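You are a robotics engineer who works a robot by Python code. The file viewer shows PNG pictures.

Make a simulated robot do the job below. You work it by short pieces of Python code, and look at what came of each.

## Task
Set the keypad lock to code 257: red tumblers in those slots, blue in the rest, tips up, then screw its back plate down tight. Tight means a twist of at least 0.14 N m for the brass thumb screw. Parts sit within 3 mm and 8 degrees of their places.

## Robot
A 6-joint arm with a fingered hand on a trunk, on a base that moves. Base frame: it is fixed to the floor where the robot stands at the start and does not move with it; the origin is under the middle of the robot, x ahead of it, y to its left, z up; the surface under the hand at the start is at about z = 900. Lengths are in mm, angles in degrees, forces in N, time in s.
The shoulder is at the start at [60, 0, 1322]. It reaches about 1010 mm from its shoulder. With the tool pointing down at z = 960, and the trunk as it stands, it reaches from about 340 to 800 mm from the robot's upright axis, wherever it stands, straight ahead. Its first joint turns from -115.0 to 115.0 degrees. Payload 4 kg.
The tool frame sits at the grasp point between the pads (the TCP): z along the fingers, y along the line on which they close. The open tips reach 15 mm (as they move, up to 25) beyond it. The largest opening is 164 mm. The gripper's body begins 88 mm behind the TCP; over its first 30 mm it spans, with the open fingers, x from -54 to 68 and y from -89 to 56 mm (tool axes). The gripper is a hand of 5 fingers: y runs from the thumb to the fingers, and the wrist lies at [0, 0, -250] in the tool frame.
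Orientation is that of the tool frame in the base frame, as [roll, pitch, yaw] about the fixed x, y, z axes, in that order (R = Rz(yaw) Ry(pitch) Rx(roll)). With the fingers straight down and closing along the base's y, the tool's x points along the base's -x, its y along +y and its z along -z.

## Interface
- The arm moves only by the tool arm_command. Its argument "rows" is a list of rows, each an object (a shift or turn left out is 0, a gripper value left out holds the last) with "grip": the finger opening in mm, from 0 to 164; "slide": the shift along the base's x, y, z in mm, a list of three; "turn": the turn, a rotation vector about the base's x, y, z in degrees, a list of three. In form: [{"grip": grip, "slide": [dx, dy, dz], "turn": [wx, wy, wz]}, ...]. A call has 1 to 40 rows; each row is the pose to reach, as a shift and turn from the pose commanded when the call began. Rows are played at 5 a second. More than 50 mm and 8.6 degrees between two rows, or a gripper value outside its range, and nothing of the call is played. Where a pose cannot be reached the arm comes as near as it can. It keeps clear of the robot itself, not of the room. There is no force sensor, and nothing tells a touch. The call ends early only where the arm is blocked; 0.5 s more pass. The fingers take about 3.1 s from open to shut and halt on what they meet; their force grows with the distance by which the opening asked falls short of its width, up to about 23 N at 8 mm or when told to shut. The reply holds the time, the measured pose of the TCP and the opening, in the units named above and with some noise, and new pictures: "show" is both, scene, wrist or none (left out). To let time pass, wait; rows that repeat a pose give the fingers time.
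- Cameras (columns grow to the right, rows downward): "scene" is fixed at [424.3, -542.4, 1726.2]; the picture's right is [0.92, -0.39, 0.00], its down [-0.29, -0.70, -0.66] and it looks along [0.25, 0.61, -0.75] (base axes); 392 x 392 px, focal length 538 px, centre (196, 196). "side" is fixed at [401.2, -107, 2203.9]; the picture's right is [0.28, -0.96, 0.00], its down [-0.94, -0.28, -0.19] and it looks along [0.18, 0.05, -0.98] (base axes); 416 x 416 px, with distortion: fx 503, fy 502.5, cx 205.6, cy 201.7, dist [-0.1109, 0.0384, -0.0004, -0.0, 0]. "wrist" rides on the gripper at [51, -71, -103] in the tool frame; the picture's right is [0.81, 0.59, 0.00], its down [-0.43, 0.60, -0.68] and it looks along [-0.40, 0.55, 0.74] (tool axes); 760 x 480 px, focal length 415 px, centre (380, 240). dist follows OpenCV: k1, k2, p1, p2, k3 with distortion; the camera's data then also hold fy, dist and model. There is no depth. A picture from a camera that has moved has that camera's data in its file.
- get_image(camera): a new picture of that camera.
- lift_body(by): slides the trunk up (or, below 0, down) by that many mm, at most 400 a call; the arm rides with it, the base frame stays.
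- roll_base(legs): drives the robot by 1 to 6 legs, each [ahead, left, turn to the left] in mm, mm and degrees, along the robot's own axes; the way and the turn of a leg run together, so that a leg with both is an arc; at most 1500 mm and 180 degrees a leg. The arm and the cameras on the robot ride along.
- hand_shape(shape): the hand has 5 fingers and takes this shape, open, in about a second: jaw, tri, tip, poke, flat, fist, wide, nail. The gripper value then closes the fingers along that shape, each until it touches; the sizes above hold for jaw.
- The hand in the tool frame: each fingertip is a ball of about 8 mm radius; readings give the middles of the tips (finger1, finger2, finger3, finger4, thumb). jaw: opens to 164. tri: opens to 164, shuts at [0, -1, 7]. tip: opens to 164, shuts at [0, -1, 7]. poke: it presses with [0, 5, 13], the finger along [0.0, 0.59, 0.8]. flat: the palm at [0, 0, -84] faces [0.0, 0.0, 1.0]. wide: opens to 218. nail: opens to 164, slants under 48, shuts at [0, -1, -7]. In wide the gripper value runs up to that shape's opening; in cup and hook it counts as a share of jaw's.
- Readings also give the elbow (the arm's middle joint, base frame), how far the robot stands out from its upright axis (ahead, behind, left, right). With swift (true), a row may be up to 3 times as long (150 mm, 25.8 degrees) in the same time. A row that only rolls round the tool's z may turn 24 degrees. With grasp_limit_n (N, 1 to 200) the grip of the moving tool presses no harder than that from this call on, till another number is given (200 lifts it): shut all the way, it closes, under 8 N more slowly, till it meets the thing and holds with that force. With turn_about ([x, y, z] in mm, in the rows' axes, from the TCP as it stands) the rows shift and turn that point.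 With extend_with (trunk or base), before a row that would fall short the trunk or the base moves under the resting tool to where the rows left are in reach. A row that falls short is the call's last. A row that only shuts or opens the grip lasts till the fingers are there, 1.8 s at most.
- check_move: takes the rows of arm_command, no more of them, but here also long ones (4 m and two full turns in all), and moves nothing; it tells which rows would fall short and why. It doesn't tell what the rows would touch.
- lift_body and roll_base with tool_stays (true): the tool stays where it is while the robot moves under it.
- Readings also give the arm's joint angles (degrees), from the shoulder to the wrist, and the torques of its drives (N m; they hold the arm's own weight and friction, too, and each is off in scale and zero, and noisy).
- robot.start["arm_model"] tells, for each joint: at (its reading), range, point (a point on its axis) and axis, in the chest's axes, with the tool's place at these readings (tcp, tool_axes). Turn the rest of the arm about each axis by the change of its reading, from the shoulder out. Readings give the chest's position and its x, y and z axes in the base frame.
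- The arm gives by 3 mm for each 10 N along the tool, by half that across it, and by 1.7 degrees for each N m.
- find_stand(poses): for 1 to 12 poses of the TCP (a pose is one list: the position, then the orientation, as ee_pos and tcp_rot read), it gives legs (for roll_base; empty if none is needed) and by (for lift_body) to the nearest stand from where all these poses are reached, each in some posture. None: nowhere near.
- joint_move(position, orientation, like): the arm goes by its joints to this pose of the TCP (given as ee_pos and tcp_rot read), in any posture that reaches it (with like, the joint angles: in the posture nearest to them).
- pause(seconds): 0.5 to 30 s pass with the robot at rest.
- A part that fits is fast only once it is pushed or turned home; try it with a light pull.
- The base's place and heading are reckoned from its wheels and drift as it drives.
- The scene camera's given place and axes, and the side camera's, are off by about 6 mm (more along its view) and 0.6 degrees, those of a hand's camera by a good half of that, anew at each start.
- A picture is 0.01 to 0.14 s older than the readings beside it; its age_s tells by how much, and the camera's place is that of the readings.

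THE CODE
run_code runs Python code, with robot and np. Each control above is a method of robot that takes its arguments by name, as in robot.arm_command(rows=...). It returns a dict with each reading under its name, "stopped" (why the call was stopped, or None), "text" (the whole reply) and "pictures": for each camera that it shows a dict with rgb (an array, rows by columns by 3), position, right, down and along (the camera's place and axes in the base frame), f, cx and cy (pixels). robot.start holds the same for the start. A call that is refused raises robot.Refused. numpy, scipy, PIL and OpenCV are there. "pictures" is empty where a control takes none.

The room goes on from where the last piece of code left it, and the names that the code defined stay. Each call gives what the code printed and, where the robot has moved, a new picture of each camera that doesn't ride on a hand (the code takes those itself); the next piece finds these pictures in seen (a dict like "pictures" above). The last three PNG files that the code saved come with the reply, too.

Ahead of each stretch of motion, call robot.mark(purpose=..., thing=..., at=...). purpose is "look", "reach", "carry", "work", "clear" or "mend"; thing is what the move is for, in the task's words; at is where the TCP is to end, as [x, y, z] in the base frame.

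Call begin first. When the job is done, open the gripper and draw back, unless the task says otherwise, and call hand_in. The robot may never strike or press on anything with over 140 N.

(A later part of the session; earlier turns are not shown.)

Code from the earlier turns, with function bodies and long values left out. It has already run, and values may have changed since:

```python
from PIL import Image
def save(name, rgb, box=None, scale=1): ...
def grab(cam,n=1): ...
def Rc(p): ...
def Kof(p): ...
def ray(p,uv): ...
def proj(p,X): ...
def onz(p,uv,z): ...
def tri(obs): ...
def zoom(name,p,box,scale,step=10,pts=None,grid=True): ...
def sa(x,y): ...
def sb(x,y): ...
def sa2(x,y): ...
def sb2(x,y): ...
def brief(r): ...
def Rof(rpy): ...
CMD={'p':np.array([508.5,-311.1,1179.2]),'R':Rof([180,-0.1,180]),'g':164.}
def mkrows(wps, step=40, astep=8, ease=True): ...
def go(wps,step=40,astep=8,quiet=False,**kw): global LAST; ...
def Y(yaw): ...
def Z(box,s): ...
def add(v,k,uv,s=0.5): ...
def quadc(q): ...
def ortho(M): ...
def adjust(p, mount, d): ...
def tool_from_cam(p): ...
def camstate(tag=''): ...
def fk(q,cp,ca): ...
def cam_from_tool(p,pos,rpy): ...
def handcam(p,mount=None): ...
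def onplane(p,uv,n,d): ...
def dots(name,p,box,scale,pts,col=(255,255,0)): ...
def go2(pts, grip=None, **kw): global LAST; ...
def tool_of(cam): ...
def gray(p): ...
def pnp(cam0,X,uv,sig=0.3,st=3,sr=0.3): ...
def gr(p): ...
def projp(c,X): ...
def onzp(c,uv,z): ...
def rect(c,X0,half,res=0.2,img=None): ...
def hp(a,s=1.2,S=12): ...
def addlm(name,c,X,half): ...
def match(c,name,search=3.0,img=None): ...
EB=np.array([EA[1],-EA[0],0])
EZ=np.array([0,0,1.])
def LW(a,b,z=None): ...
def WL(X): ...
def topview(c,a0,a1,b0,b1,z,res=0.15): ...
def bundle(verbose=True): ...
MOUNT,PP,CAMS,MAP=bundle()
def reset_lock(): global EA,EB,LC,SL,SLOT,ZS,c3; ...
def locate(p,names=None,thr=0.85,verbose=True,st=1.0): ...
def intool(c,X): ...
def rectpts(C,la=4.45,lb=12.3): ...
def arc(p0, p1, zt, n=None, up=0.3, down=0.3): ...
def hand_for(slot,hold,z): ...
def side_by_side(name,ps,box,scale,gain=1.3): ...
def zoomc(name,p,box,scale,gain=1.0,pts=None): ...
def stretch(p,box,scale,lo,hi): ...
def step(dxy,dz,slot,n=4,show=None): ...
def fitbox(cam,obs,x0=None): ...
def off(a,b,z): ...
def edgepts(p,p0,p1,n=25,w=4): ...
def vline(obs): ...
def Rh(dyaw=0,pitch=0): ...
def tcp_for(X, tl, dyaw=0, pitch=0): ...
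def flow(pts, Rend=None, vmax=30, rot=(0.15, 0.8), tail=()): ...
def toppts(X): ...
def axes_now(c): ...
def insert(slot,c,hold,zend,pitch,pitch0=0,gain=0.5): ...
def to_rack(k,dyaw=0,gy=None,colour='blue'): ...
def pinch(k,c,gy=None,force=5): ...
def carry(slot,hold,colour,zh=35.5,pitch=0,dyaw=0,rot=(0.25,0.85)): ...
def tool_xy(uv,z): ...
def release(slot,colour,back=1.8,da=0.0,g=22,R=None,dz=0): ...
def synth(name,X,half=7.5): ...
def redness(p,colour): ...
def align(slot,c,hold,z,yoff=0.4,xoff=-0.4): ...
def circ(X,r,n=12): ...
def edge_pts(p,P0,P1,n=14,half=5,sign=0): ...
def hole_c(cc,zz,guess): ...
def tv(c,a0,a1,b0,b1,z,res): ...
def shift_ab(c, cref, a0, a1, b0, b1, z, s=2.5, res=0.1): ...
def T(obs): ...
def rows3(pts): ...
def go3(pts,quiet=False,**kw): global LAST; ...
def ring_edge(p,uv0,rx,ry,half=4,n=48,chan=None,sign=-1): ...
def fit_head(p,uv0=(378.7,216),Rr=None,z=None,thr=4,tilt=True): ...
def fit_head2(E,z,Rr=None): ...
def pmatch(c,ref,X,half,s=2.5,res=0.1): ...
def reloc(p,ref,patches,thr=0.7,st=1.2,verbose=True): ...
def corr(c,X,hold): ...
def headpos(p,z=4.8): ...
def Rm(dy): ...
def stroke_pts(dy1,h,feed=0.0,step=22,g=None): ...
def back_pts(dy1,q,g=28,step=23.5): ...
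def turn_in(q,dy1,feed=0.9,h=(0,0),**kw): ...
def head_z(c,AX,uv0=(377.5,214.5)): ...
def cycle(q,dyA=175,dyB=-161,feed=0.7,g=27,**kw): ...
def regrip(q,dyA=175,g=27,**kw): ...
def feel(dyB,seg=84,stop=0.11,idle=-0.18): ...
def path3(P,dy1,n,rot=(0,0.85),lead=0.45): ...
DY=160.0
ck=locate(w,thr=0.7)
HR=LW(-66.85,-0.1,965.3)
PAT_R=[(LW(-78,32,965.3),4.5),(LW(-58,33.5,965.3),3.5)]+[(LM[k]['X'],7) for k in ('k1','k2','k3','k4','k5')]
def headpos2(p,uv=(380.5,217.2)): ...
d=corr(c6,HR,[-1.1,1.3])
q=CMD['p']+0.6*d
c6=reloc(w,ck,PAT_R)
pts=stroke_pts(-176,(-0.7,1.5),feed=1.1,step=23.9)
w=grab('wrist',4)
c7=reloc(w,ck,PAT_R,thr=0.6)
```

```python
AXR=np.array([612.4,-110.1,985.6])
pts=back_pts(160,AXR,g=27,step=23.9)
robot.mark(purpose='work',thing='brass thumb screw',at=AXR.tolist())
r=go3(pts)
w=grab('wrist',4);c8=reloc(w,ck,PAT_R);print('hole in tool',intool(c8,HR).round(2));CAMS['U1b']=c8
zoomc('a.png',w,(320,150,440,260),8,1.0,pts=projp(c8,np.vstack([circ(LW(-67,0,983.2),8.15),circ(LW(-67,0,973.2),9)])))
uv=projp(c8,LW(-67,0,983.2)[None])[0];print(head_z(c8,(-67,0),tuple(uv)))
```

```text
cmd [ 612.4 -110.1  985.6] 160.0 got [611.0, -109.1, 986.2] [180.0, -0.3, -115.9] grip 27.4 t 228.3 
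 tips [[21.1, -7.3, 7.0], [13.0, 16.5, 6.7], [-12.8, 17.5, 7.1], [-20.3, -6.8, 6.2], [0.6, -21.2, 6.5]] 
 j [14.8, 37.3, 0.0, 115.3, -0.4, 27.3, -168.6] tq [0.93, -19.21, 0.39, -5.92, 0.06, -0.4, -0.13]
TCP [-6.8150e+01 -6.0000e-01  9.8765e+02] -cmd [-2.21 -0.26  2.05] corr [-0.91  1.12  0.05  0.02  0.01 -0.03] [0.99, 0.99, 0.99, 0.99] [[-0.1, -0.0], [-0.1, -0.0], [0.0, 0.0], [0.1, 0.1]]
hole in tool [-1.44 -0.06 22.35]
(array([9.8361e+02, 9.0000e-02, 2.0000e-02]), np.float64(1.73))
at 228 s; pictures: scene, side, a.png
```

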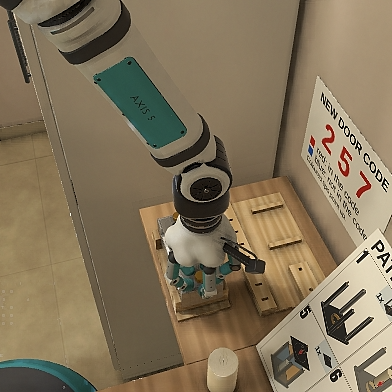

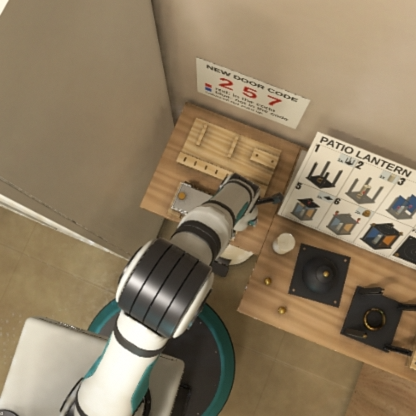

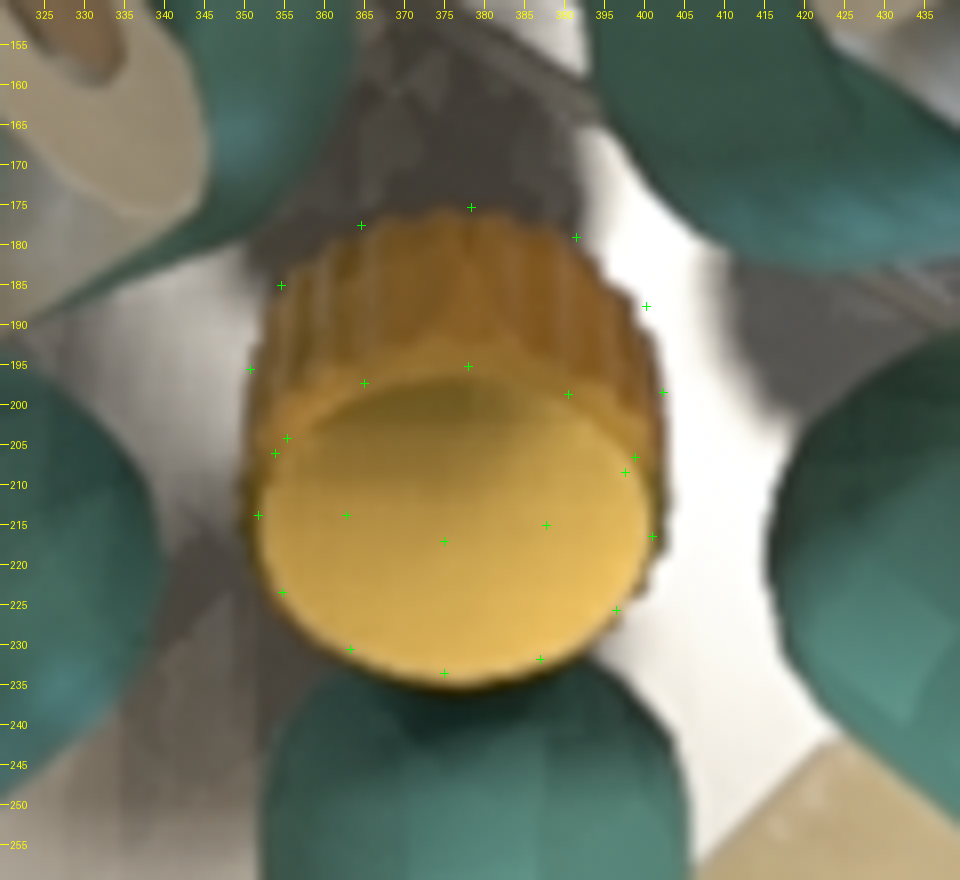

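```python
AXR=AXR+np.array([0.2,0.7,0])
r=turn_in(AXR,-176,feed=0.8)
w=grab('wrist',4);c7b=reloc(w,c7,PAT_R,thr=0.7);print('hole in tool',intool(c7b,HR).round(2),head_z(c7b,(-67,0),(377.5,215.5)));CAMS['U2']=c7b
if r['joint torques'][6]<-0.07 and not r['stopped']:
    AXR[2]=985.3
    r=cycle(AXR,dyA=160,dyB=-176)
    w=grab('wrist',4);c7c=reloc(w,c7,PAT_R,thr=0.7);print('hole in tool',intool(c7c,HR).round(2),head_z(c7c,(-67,0),(377.5,215)));CAMS['U3']=c7c
    side_by_side('a.png',[CAMS['U2'],w],(335,170,425,250),7,1.0)
```

```text
cmd [ 612.6 -109.4  984.8] -176.0 got [612.3, -108.3, 984.0] [179.9, 0.0, -92.1] grip 10.5 t 233.1 
 tips [[12.8, -3.6, 7.5], [7.8, 11.9, 6.2], [-9.8, 11.6, 7.4], [-13.4, -4.6, 6.8], [-0.3, -12.5, 7.3]] 
 j [14.9, 37.5, 0.0, 115.3, -0.1, 27.2, 167.3] tq [2.61, -20.13, 0.31, -6.17, -0.35, -0.49, -0.15]
TCP [-6.7600e+01 -2.0000e-02  9.8762e+02] -cmd [-1.78 -0.46  2.82] corr [-0.81 -2.12  1.39 -0.02 -0.01 -0.78] [0.97, 0.97, 0.79, 0.8, 1.0] [[-0.3, -0.0], [0.6, 0.1], [-0.3, -0.7], [0.3, 0.3], [-0.0, -0.1]]
hole in tool [-0.74 -0.05 22.32] (array([9.842e+02, 1.100e-01, 8.000e-02]), np.float64(1.44))
cmd [ 612.6 -109.4  984.6] -176.0 got [611.9, -109.1, 984.6] [179.8, 0.2, -92.1] grip 13.3 t 242.1 
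 tips [[12.8, -3.6, 7.5], [7.8, 11.9, 6.2], [-9.8, 11.6, 7.4], [-13.1, -4.8, 5.2], [0.1, -13.3, 5.6]] 
 j [14.9, 37.6, 0.0, 115.2, 0.5, 27.3, 166.8] tq [-0.21, -20.96, 0.32, -7.03, 0.25, -0.37, -0.19]
TCP [-6.767e+01  3.100e-01  9.877e+02] -cmd [-1.45 -0.56  3.1 ] corr [-0.74 -0.57  3.28 -0.23 -0.01 -0.62] [0.97, 0.97, 0.8, 0.79, 1.0] [[-0.4, 0.1], [0.8, 0.1], [0.2, -0.1], [-0.2, 0.1], [0.0, -0.3]]
hole in tool [-0.78  0.24 22.4 ] (array([983.63,  -0.  ,   0.  ]), np.float64(1.55))
at 242 s; pictures: scene, side, a.png
```

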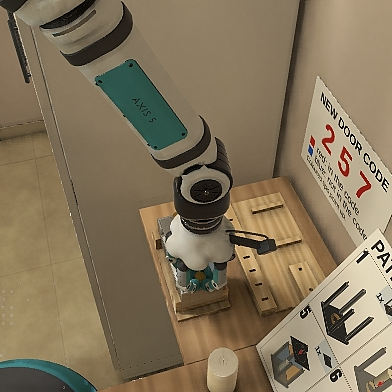

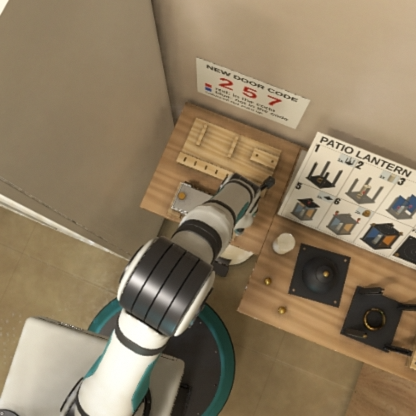

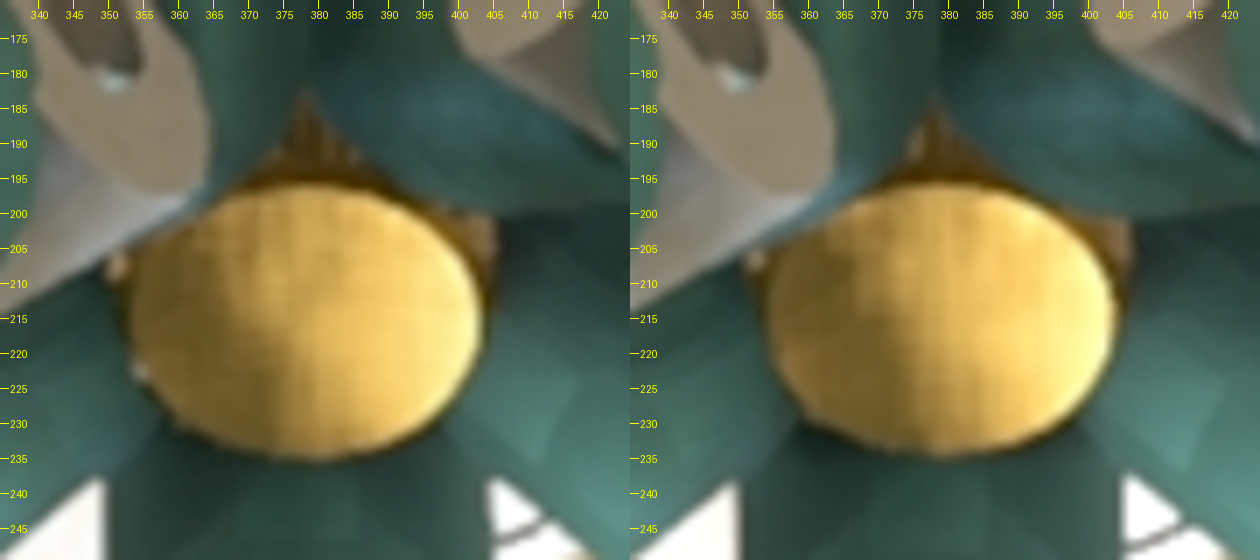

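```python
for X,h in PAT_R: print(WL(X).round(0),projp(c7,np.array([X])).round(0))
PAT_U=[(LW(-78,32,965.3),4.5),(LW(-58,33.5,965.3),3.5),(LW(79,33,965.3),5)]
print(projp(c7,np.array([p[0] for p in PAT_U])))
u1=reloc(CAMS['U1raw'],ck,PAT_U[:2],thr=0.6)
raws={'U1':CAMS['U1raw']}
def unadjust(c):
    return c
for k in ('U2','U3'):
    cc=CAMS[k]
    # restart from the U1 pose, as the raw poses differ by under 2 mm
    c=dict(u1);c['rgb']=cc['rgb'];c00=dict(c)
    for it in range(2):
        X=[];U=[];Q=[]
        for Xp,h in PAT_U:
            u,sc=pmatch(c,u1,Xp,h,s=3 if it==0 else 1.2)
            if u is not None and sc>0.7:X.append(Xp);U.append(u);Q.append(round(sc,2))
        c,s=pnp(c00,np.array(X),np.array(U),sig=0.2,st=3,sr=0.25)
    print(k,WL(tool_of(c)[0]).round(2),Q,s.x.round(2),head_z(c,(-67,0),(378.5,215.5)))
print('U1',head_z(u1,(-67,0),(379.5,218)))
```

```text
[-78.  32. 965.] [[353.  99.]]
[-58.  33. 965.] [[300. 127.]]
[ 75. 105. 918.] [[-32.  97.]]
[ 45. 105. 918.] [[ 4. 59.]]
[ 15. 105. 918.] [[45. 14.]]
[-15. 105. 918.] [[ 92. -36.]]
[-45. 105. 918.] [[147. -95.]]
[[353.40398122  98.70789717]
 [300.18519581 126.88298494]
 [ 63.16840983 279.4193653 ]]
TCP [-6.7790e+01  6.9000e-01  9.8636e+02] -cmd [-1.09 -0.72  1.76] corr [-0.81  0.56 -0.19  0.01  0.    0.03] [0.9, 0.81] [[-0.2, -0.2], [0.2, 0.2]]
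U2 [-6.7130e+01 -8.8000e-01  9.8523e+02] [0.97, 0.97, 0.99] [-1.42  0.99 -1.08 -0.08  0.02  0.03] (array([9.8283e+02, 7.0000e-02, 1.0000e-02]), np.float64(1.84))
U3 [-6.7020e+01 -7.4000e-01  9.8484e+02] [0.97, 0.97, 0.99] [-1.3   0.65 -1.68  0.18 -0.    0.05] (array([ 9.8218e+02,  2.0000e-02, -1.0000e-02]), np.float64(1.4))
U1 (array([9.836e+02, 4.000e-02, 3.000e-02]), np.float64(2.84))
at 242 s; pictures: none, as the robot has not moved
```

```python
def meas_R(w,uv=(378,214)):
    c=dict(u1);c['rgb']=w['rgb'];c00=dict(c)
    for it in range(2):
        X=[];U=[];Q=[]
        for Xp,h in PAT_U:
            u,sc=pmatch(c,u1,Xp,h,s=3.5 if it==0 else 1.2)
            if u is not None and sc>0.7:X.append(Xp);U.append(u);Q.append(round(sc,2))
        c,s=pnp(c00,np.array(X),np.array(U),sig=0.2,st=3,sr=0.25)
    print('TCP',WL(tool_of(c)[0]).round(2),Q,'head',head_z(c,(-67,0),uv));return c
for i,zz in ((4,985.2),(5,985.0)):
    AXR[2]=zz
    r=cycle(AXR,dyA=160,dyB=-176)
    w=grab('wrist',4);CAMS['U%d'%i]=meas_R(w,(378,215-(i-3)*1.3))
    if r['joint torques'][6]>-0.07 or r['stopped']: break
side_by_side('a.png',[CAMS['U3'],w],(335,170,425,250),7,1.0)
```

```text
cmd [ 612.6 -109.4  984.5] -176.0 got [611.4, -108.8, 984.3] [179.9, 0.0, -92.3] grip 13.4 t 251.0 
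 tips [[13.3, -3.8, 6.8], [8.9, 10.7, 7.2], [-7.1, 10.6, 5.8], [-13.8, -5.0, 6.2], [0.3, -14.1, 6.2]] 
 j [14.8, 37.7, 0.0, 115.2, 0.1, 27.1, 167.3] tq [1.39, -19.92, 0.44, -7.2, -0.12, -1.3, -0.19]
TCP [-66.74  -1.32 984.29] [0.97, 0.95, 0.99] head (array([9.8131e+02, 8.0000e-02, 2.0000e-02]), np.float64(2.11))
cmd [ 612.6 -109.4  984.3] -176.0 got [611.7, -108.9, 984.3] [179.8, 0.2, -92.0] grip 12.8 t 259.9 
 tips [[13.3, -3.8, 6.8], [7.8, 12.2, 6.0], [-7.1, 10.6, 5.8], [-13.0, -3.3, 5.7], [0.0, -12.6, 5.7]] 
 j [14.8, 37.7, 0.0, 115.1, 0.4, 27.3, 166.8] tq [-0.51, -19.84, 0.19, -6.71, 0.33, -0.46, -0.16]
TCP [-6.6820e+01 -9.0000e-01  9.8445e+02] [0.97, 0.97, 0.99] head (array([ 9.8058e+02,  2.0000e-02, -1.0000e-02]), np.float64(2.2))
at 260 s; pictures: scene, side, a.png
```

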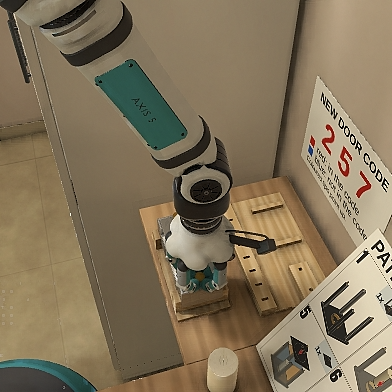

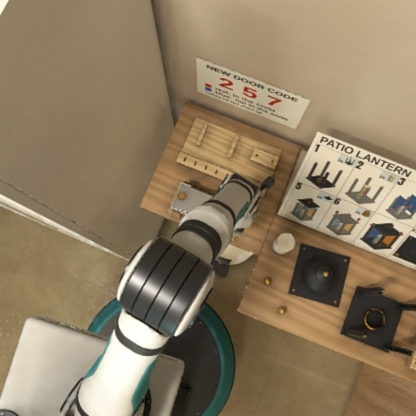

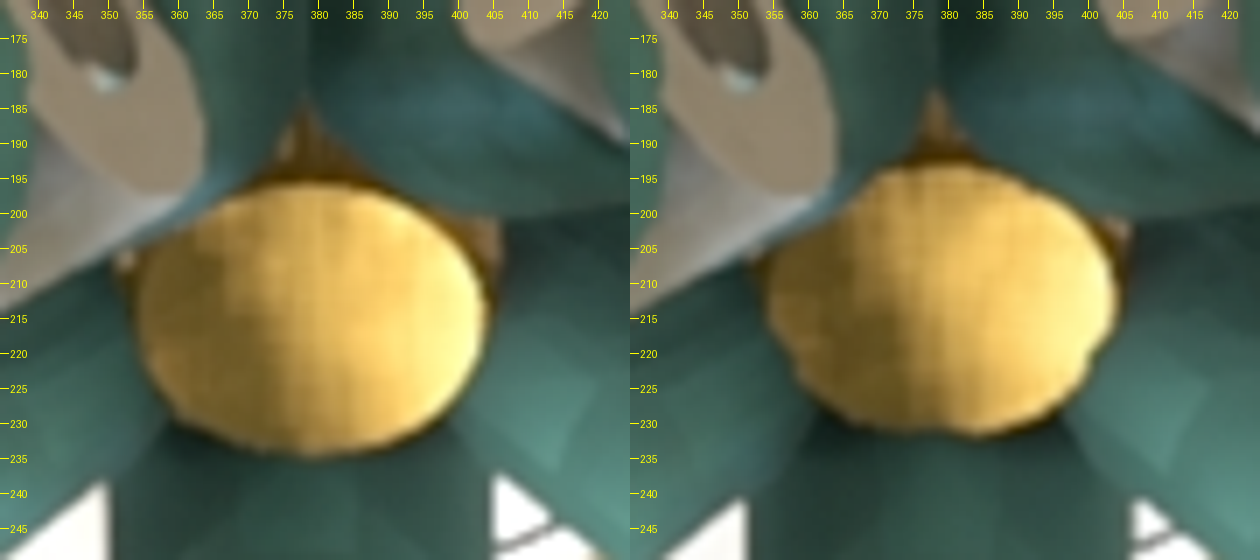

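```python
def stage(d1,idle=-0.18):
    d0=CMD['dy'];n=int(np.ceil((d0-d1)/23.9));p0=CMD['p']
    r=go3([(p0-EZ*0.8/360*(d0-d1)*i/n,d0+(d1-d0)*i/n) for i in range(1,n+1)],quiet=True)
    tq=r['joint torques'][6]-idle;print(round(d1),'j7',r['joint angles'][6],'yaw',r['tcp_rot'],'twist',round(tq,2),'grip',r['grip_width'],'t',r['t'],r['fingertips'])
    return tq,r
AXR[2]=984.8
r=regrip(AXR,dyA=160);print(r['joint torques'],r['grip_width'])
tq,r=stage(-20)
while tq<0.27 and CMD['dy']>-175 and not r['stopped']:
    tq,r=stage(max(-176,CMD['dy']-(78 if tq<0.15 else 47)))
w=grab('wrist',4);CAMS['U6raw']=w
side_by_side('a.png',[CAMS['U5'],w],(335,170,425,250),7,1.0);save('b.png',w['rgb'])
```

```text
[-0.16, -21.99, 0.45, -6.4, 0.29, -0.61, -0.17] 12.5
-20 j7 11.5 yaw [-180.0, 0.1, 63.8] twist 0.11 grip 12.4 t 268.7 [[12.5, -4.8, 6.4], [8.8, 11.2, 6.9], [-7.8, 12.1, 5.9], [-13.3, -4.2, 7.8], [0.0, -12.6, 5.7]]
-98 j7 89.6 yaw [179.7, 0.3, -14.0] twist 0.26 grip 12.4 t 270.0 [[12.1, -5.8, 6.8], [10.1, 10.8, 6.9], [-6.5, 13.2, 6.1], [-12.8, -2.3, 7.2], [0.0, -12.6, 5.7]]
-145 j7 135.7 yaw [179.8, 0.2, -60.5] twist 0.22 grip 12.5 t 270.9 [[12.1, -5.8, 6.8], [9.5, 10.6, 5.5], [-6.5, 13.2, 6.1], [-12.9, -2.5, 6.2], [0.0, -12.6, 5.7]]
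-176 j7 167.1 yaw [-180.0, 0.1, -91.6] twist 0.35 grip 12.3 t 271.8 [[12.8, -2.6, 6.2], [9.9, 10.6, 7.3], [-10.6, 12.6, 7.1], [-11.2, -7.2, 5.8], [-0.1, -11.3, 5.7]]
at 272 s; pictures: scene, side, a.png, b.png
```

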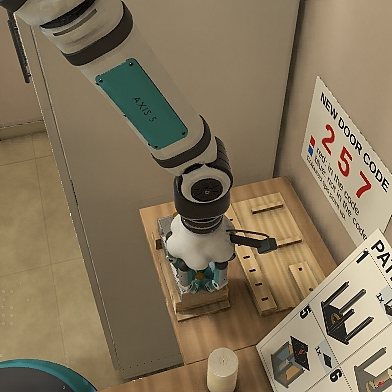

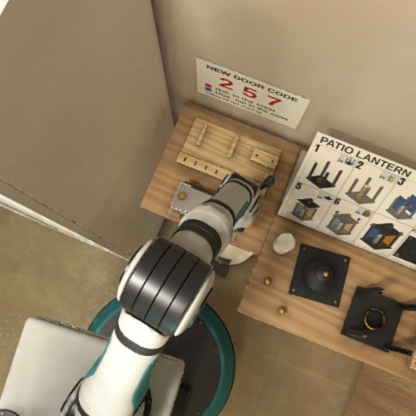

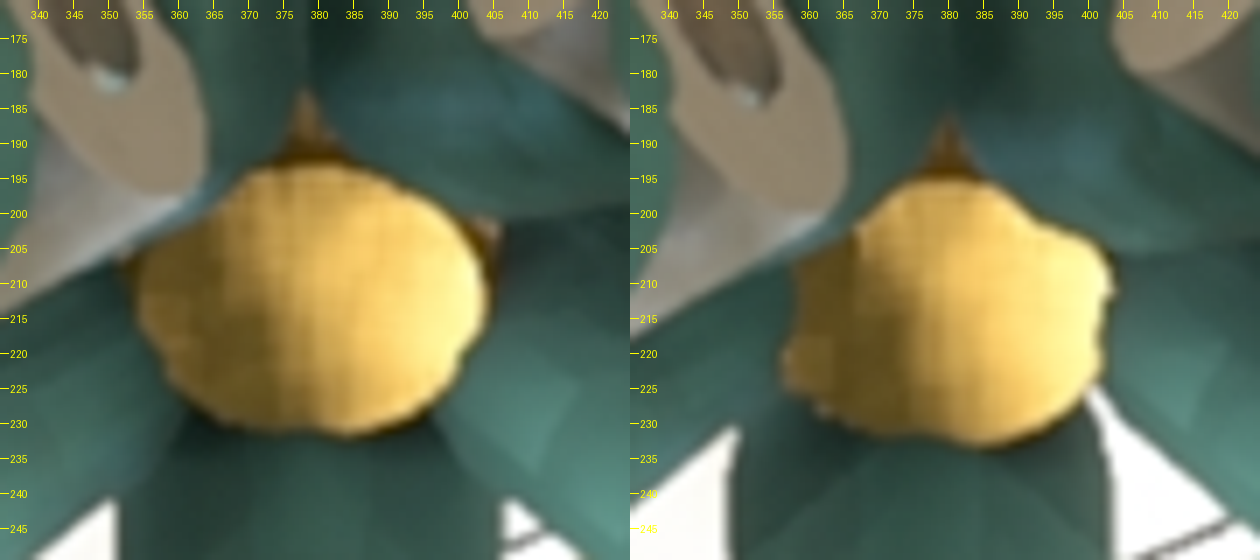

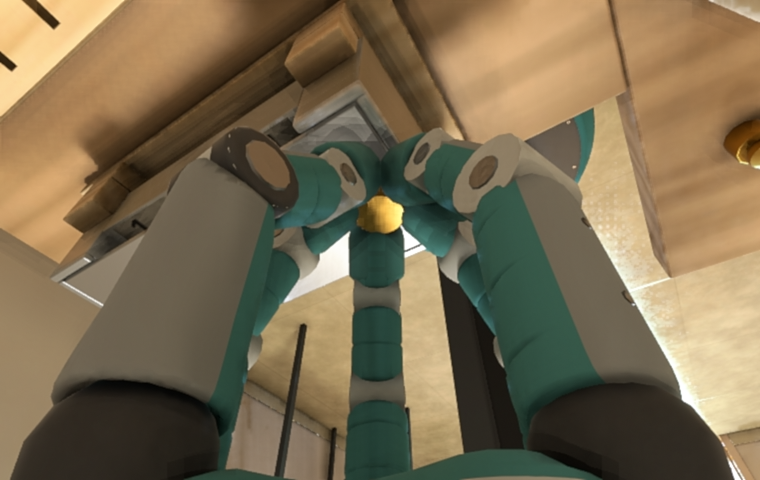

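```python
p0=CMD['p'].copy();d0=CMD['dy']
q=p0+28*EZ-3*EB
robot.mark(purpose='clear',thing='brass thumb screw',at=q.tolist())
r=go3([(p0,d0,45),(p0+5*EZ,d0),(p0+15*EZ,d0+3),(q,d0+9)])
w=grab('wrist',4);c9=reloc(w,u1,PAT_U,thr=0.7);CAMS['R1']=c9
zoomc('a.png',w,(320,110,440,220),8,1.0,pts=projp(c9,np.vstack([circ(LW(-67,0,979.9),8.15),circ(LW(-67,0,969.9),9)])))
save('b.png',w['rgb'])
```

```text
cmd [ 609.6 -109.1 1012.1] -167.0 got [609.1, -108.9, 1013.4] [180.0, -0.2, -83.1] grip 45.4 t 274.9 
 tips [[28.4, -9.2, 6.0], [17.9, 24.4, 6.6], [-17.1, 25.8, 5.6], [-28.8, -9.5, 7.2], [0.3, -29.8, 7.0]] 
 j [14.8, 33.4, 0.0, 116.8, -0.3, 29.8, 158.5] tq [1.61, -18.99, 0.3, -6.2, 0.18, -0.53, -0.23]
TCP [ -67.61   -4.33 1013.02] -cmd [-3.08 -0.35  0.96] corr [-1.88  0.34 -0.42 -0.01  0.01  0.01] [0.92, 0.88] [[-0.0, 0.0], [0.0, -0.0]]
at 275 s; pictures: scene, side, a.png, b.png
```

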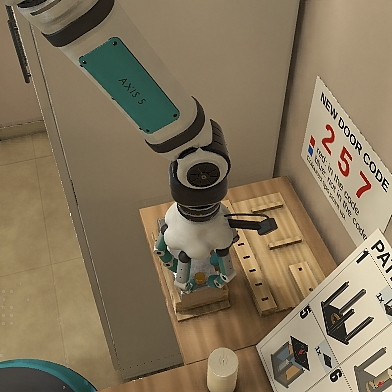

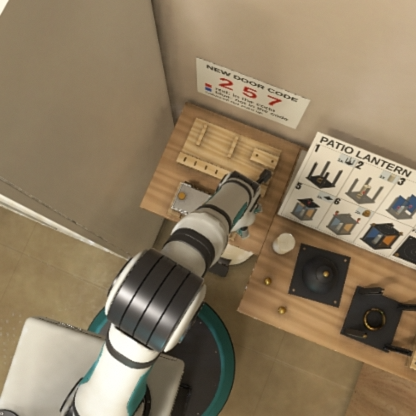

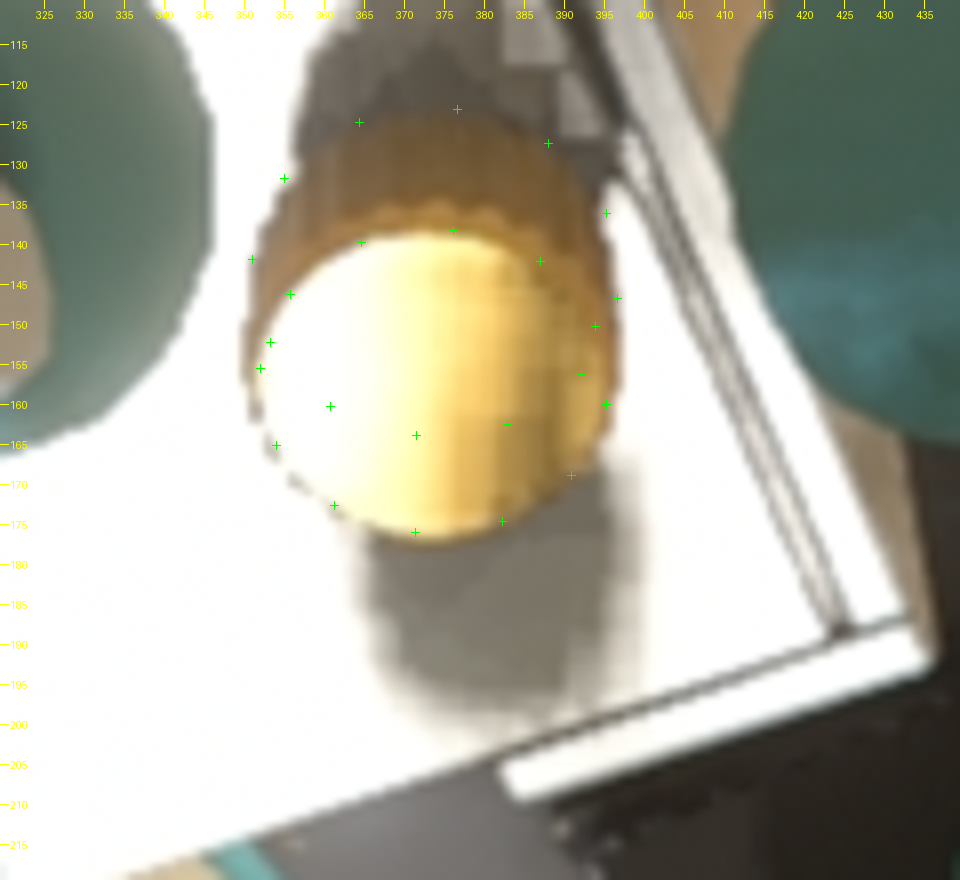

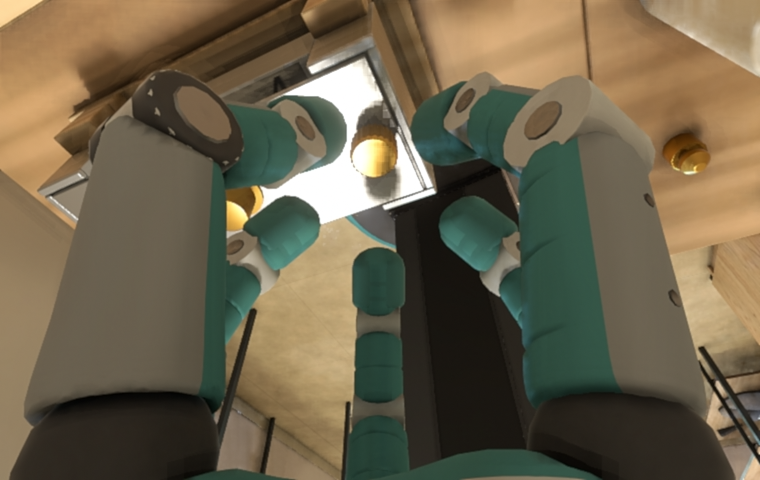

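```python
q=LW(-55,-110,1105)
robot.mark(purpose='clear',thing='keypad lock',at=q.tolist())
pts=path3([LW(-66,-25,1050),q],-135,8,lead=0.4)
pts=[(a,d,100) for a,d in pts]
t=robot.check_move(rows=rows3(pts))['text'];print(t)
if t.startswith('every row'):
    r=go3(pts)
    s=grab('scene',6);sd=grab('side',6)
    ims=[zoomc(None,s,(130,180,330,370),4,1.1),zoomc(None,sd,(140,100,330,290),4,1.1)]
    o=Image.new('RGB',(1560,760));o.paste(ims[0],(0,0));o.paste(ims[1],(800,0));o.save('a.png')
    w=grab('wrist',3);save('b.png',w['rgb'])
    print(proj(CAMS['S0'],np.array([LW(67,0,979.8),LW(0,0,980.9),LW(-67,0,979.8)])).round(1))
    o=Image.new('RGB',(1568,784))
    for i,p in enumerate((CAMS['D0'],sd)): o.paste(Image.fromarray(p['rgb']).resize((784,784),Image.BICUBIC),(784*i,0))
    o.save('c.png')
```

```text
every row is in reach
fingertips at the last pose, as now bent (base frame): [[527.0, -102.0, 1099.0], [494.0, -115.0, 1099.0], [471.0, -87.0, 1100.0], [491.0, -58.0, 1099.0], [525.0, -66.0, 1099.0]]
cmd [ 502.7  -86.3 1105. ] -135.0 got [502.2, -85.8, 1105.4] [179.9, 0.2, -50.8] grip 99.7 t 276.9 
 tips [[55.0, -17.7, 5.6], [33.4, 46.5, 7.7], [-33.9, 47.1, 6.7], [-54.1, -18.0, 6.8], [-0.1, -57.7, 6.1]] 
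 j [15.8, 8.7, 0.0, 136.5, 0.1, 35.0, 124.9] tq [0.71, -12.97, 0.5, -6.7, 0.17, -0.38, -0.12]
[[177.7 215.2]
 [188.3 244. ]
 [199.9 276.4]]
at 277 s; pictures: scene, side, a.png, b.png, c.png
```

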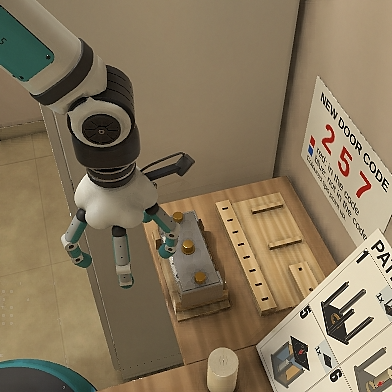

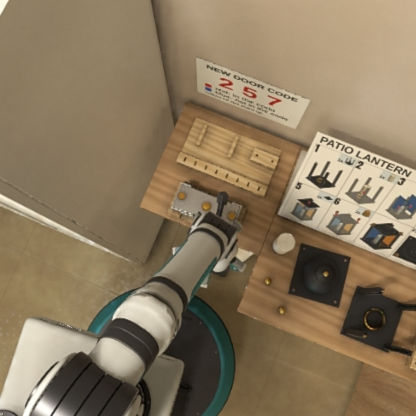

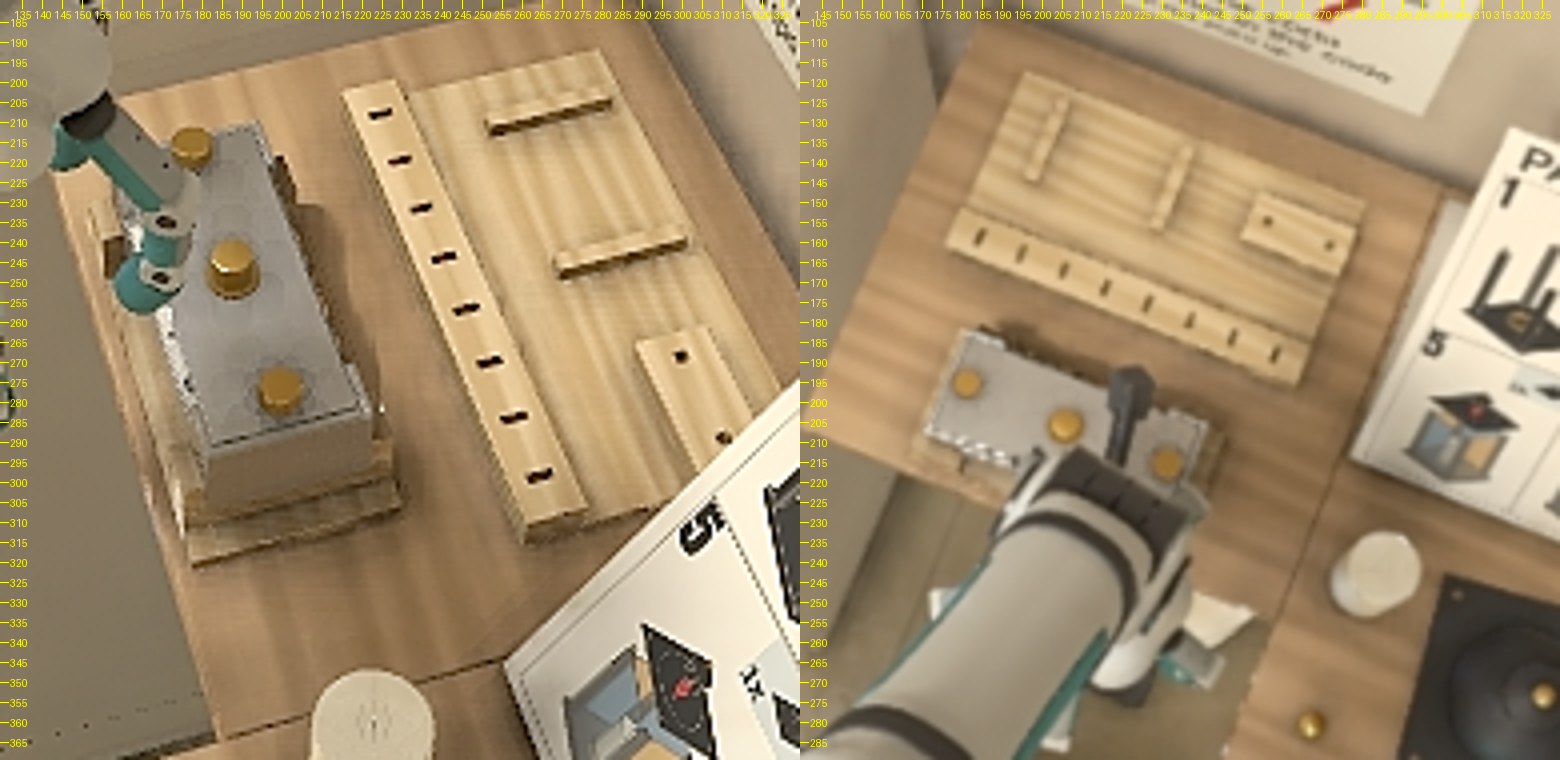

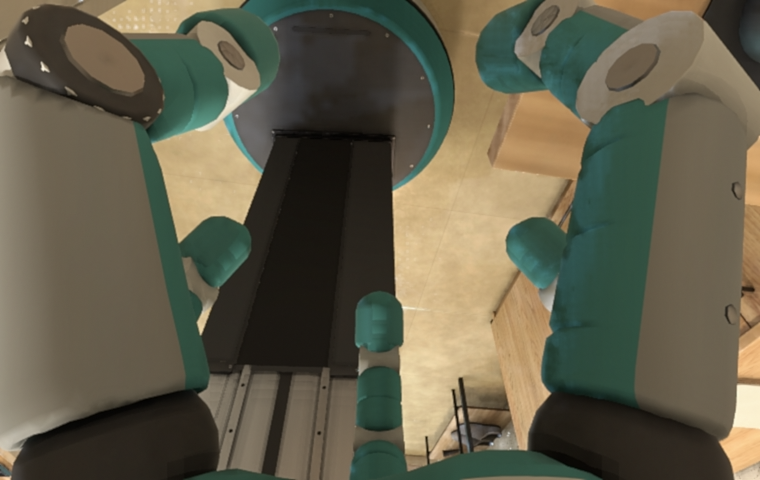

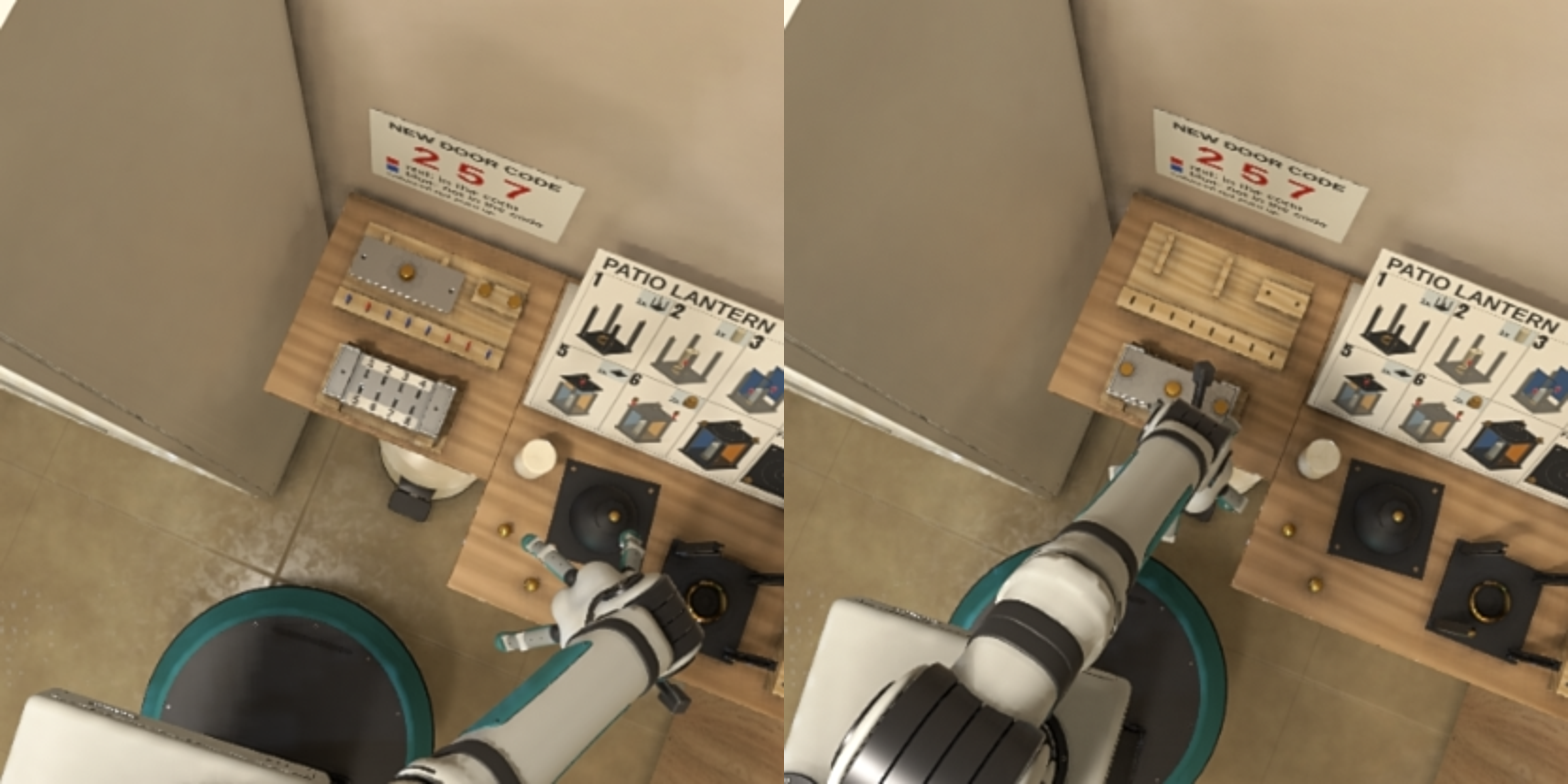

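Request:
hand_in()

```text
Handed in.
```

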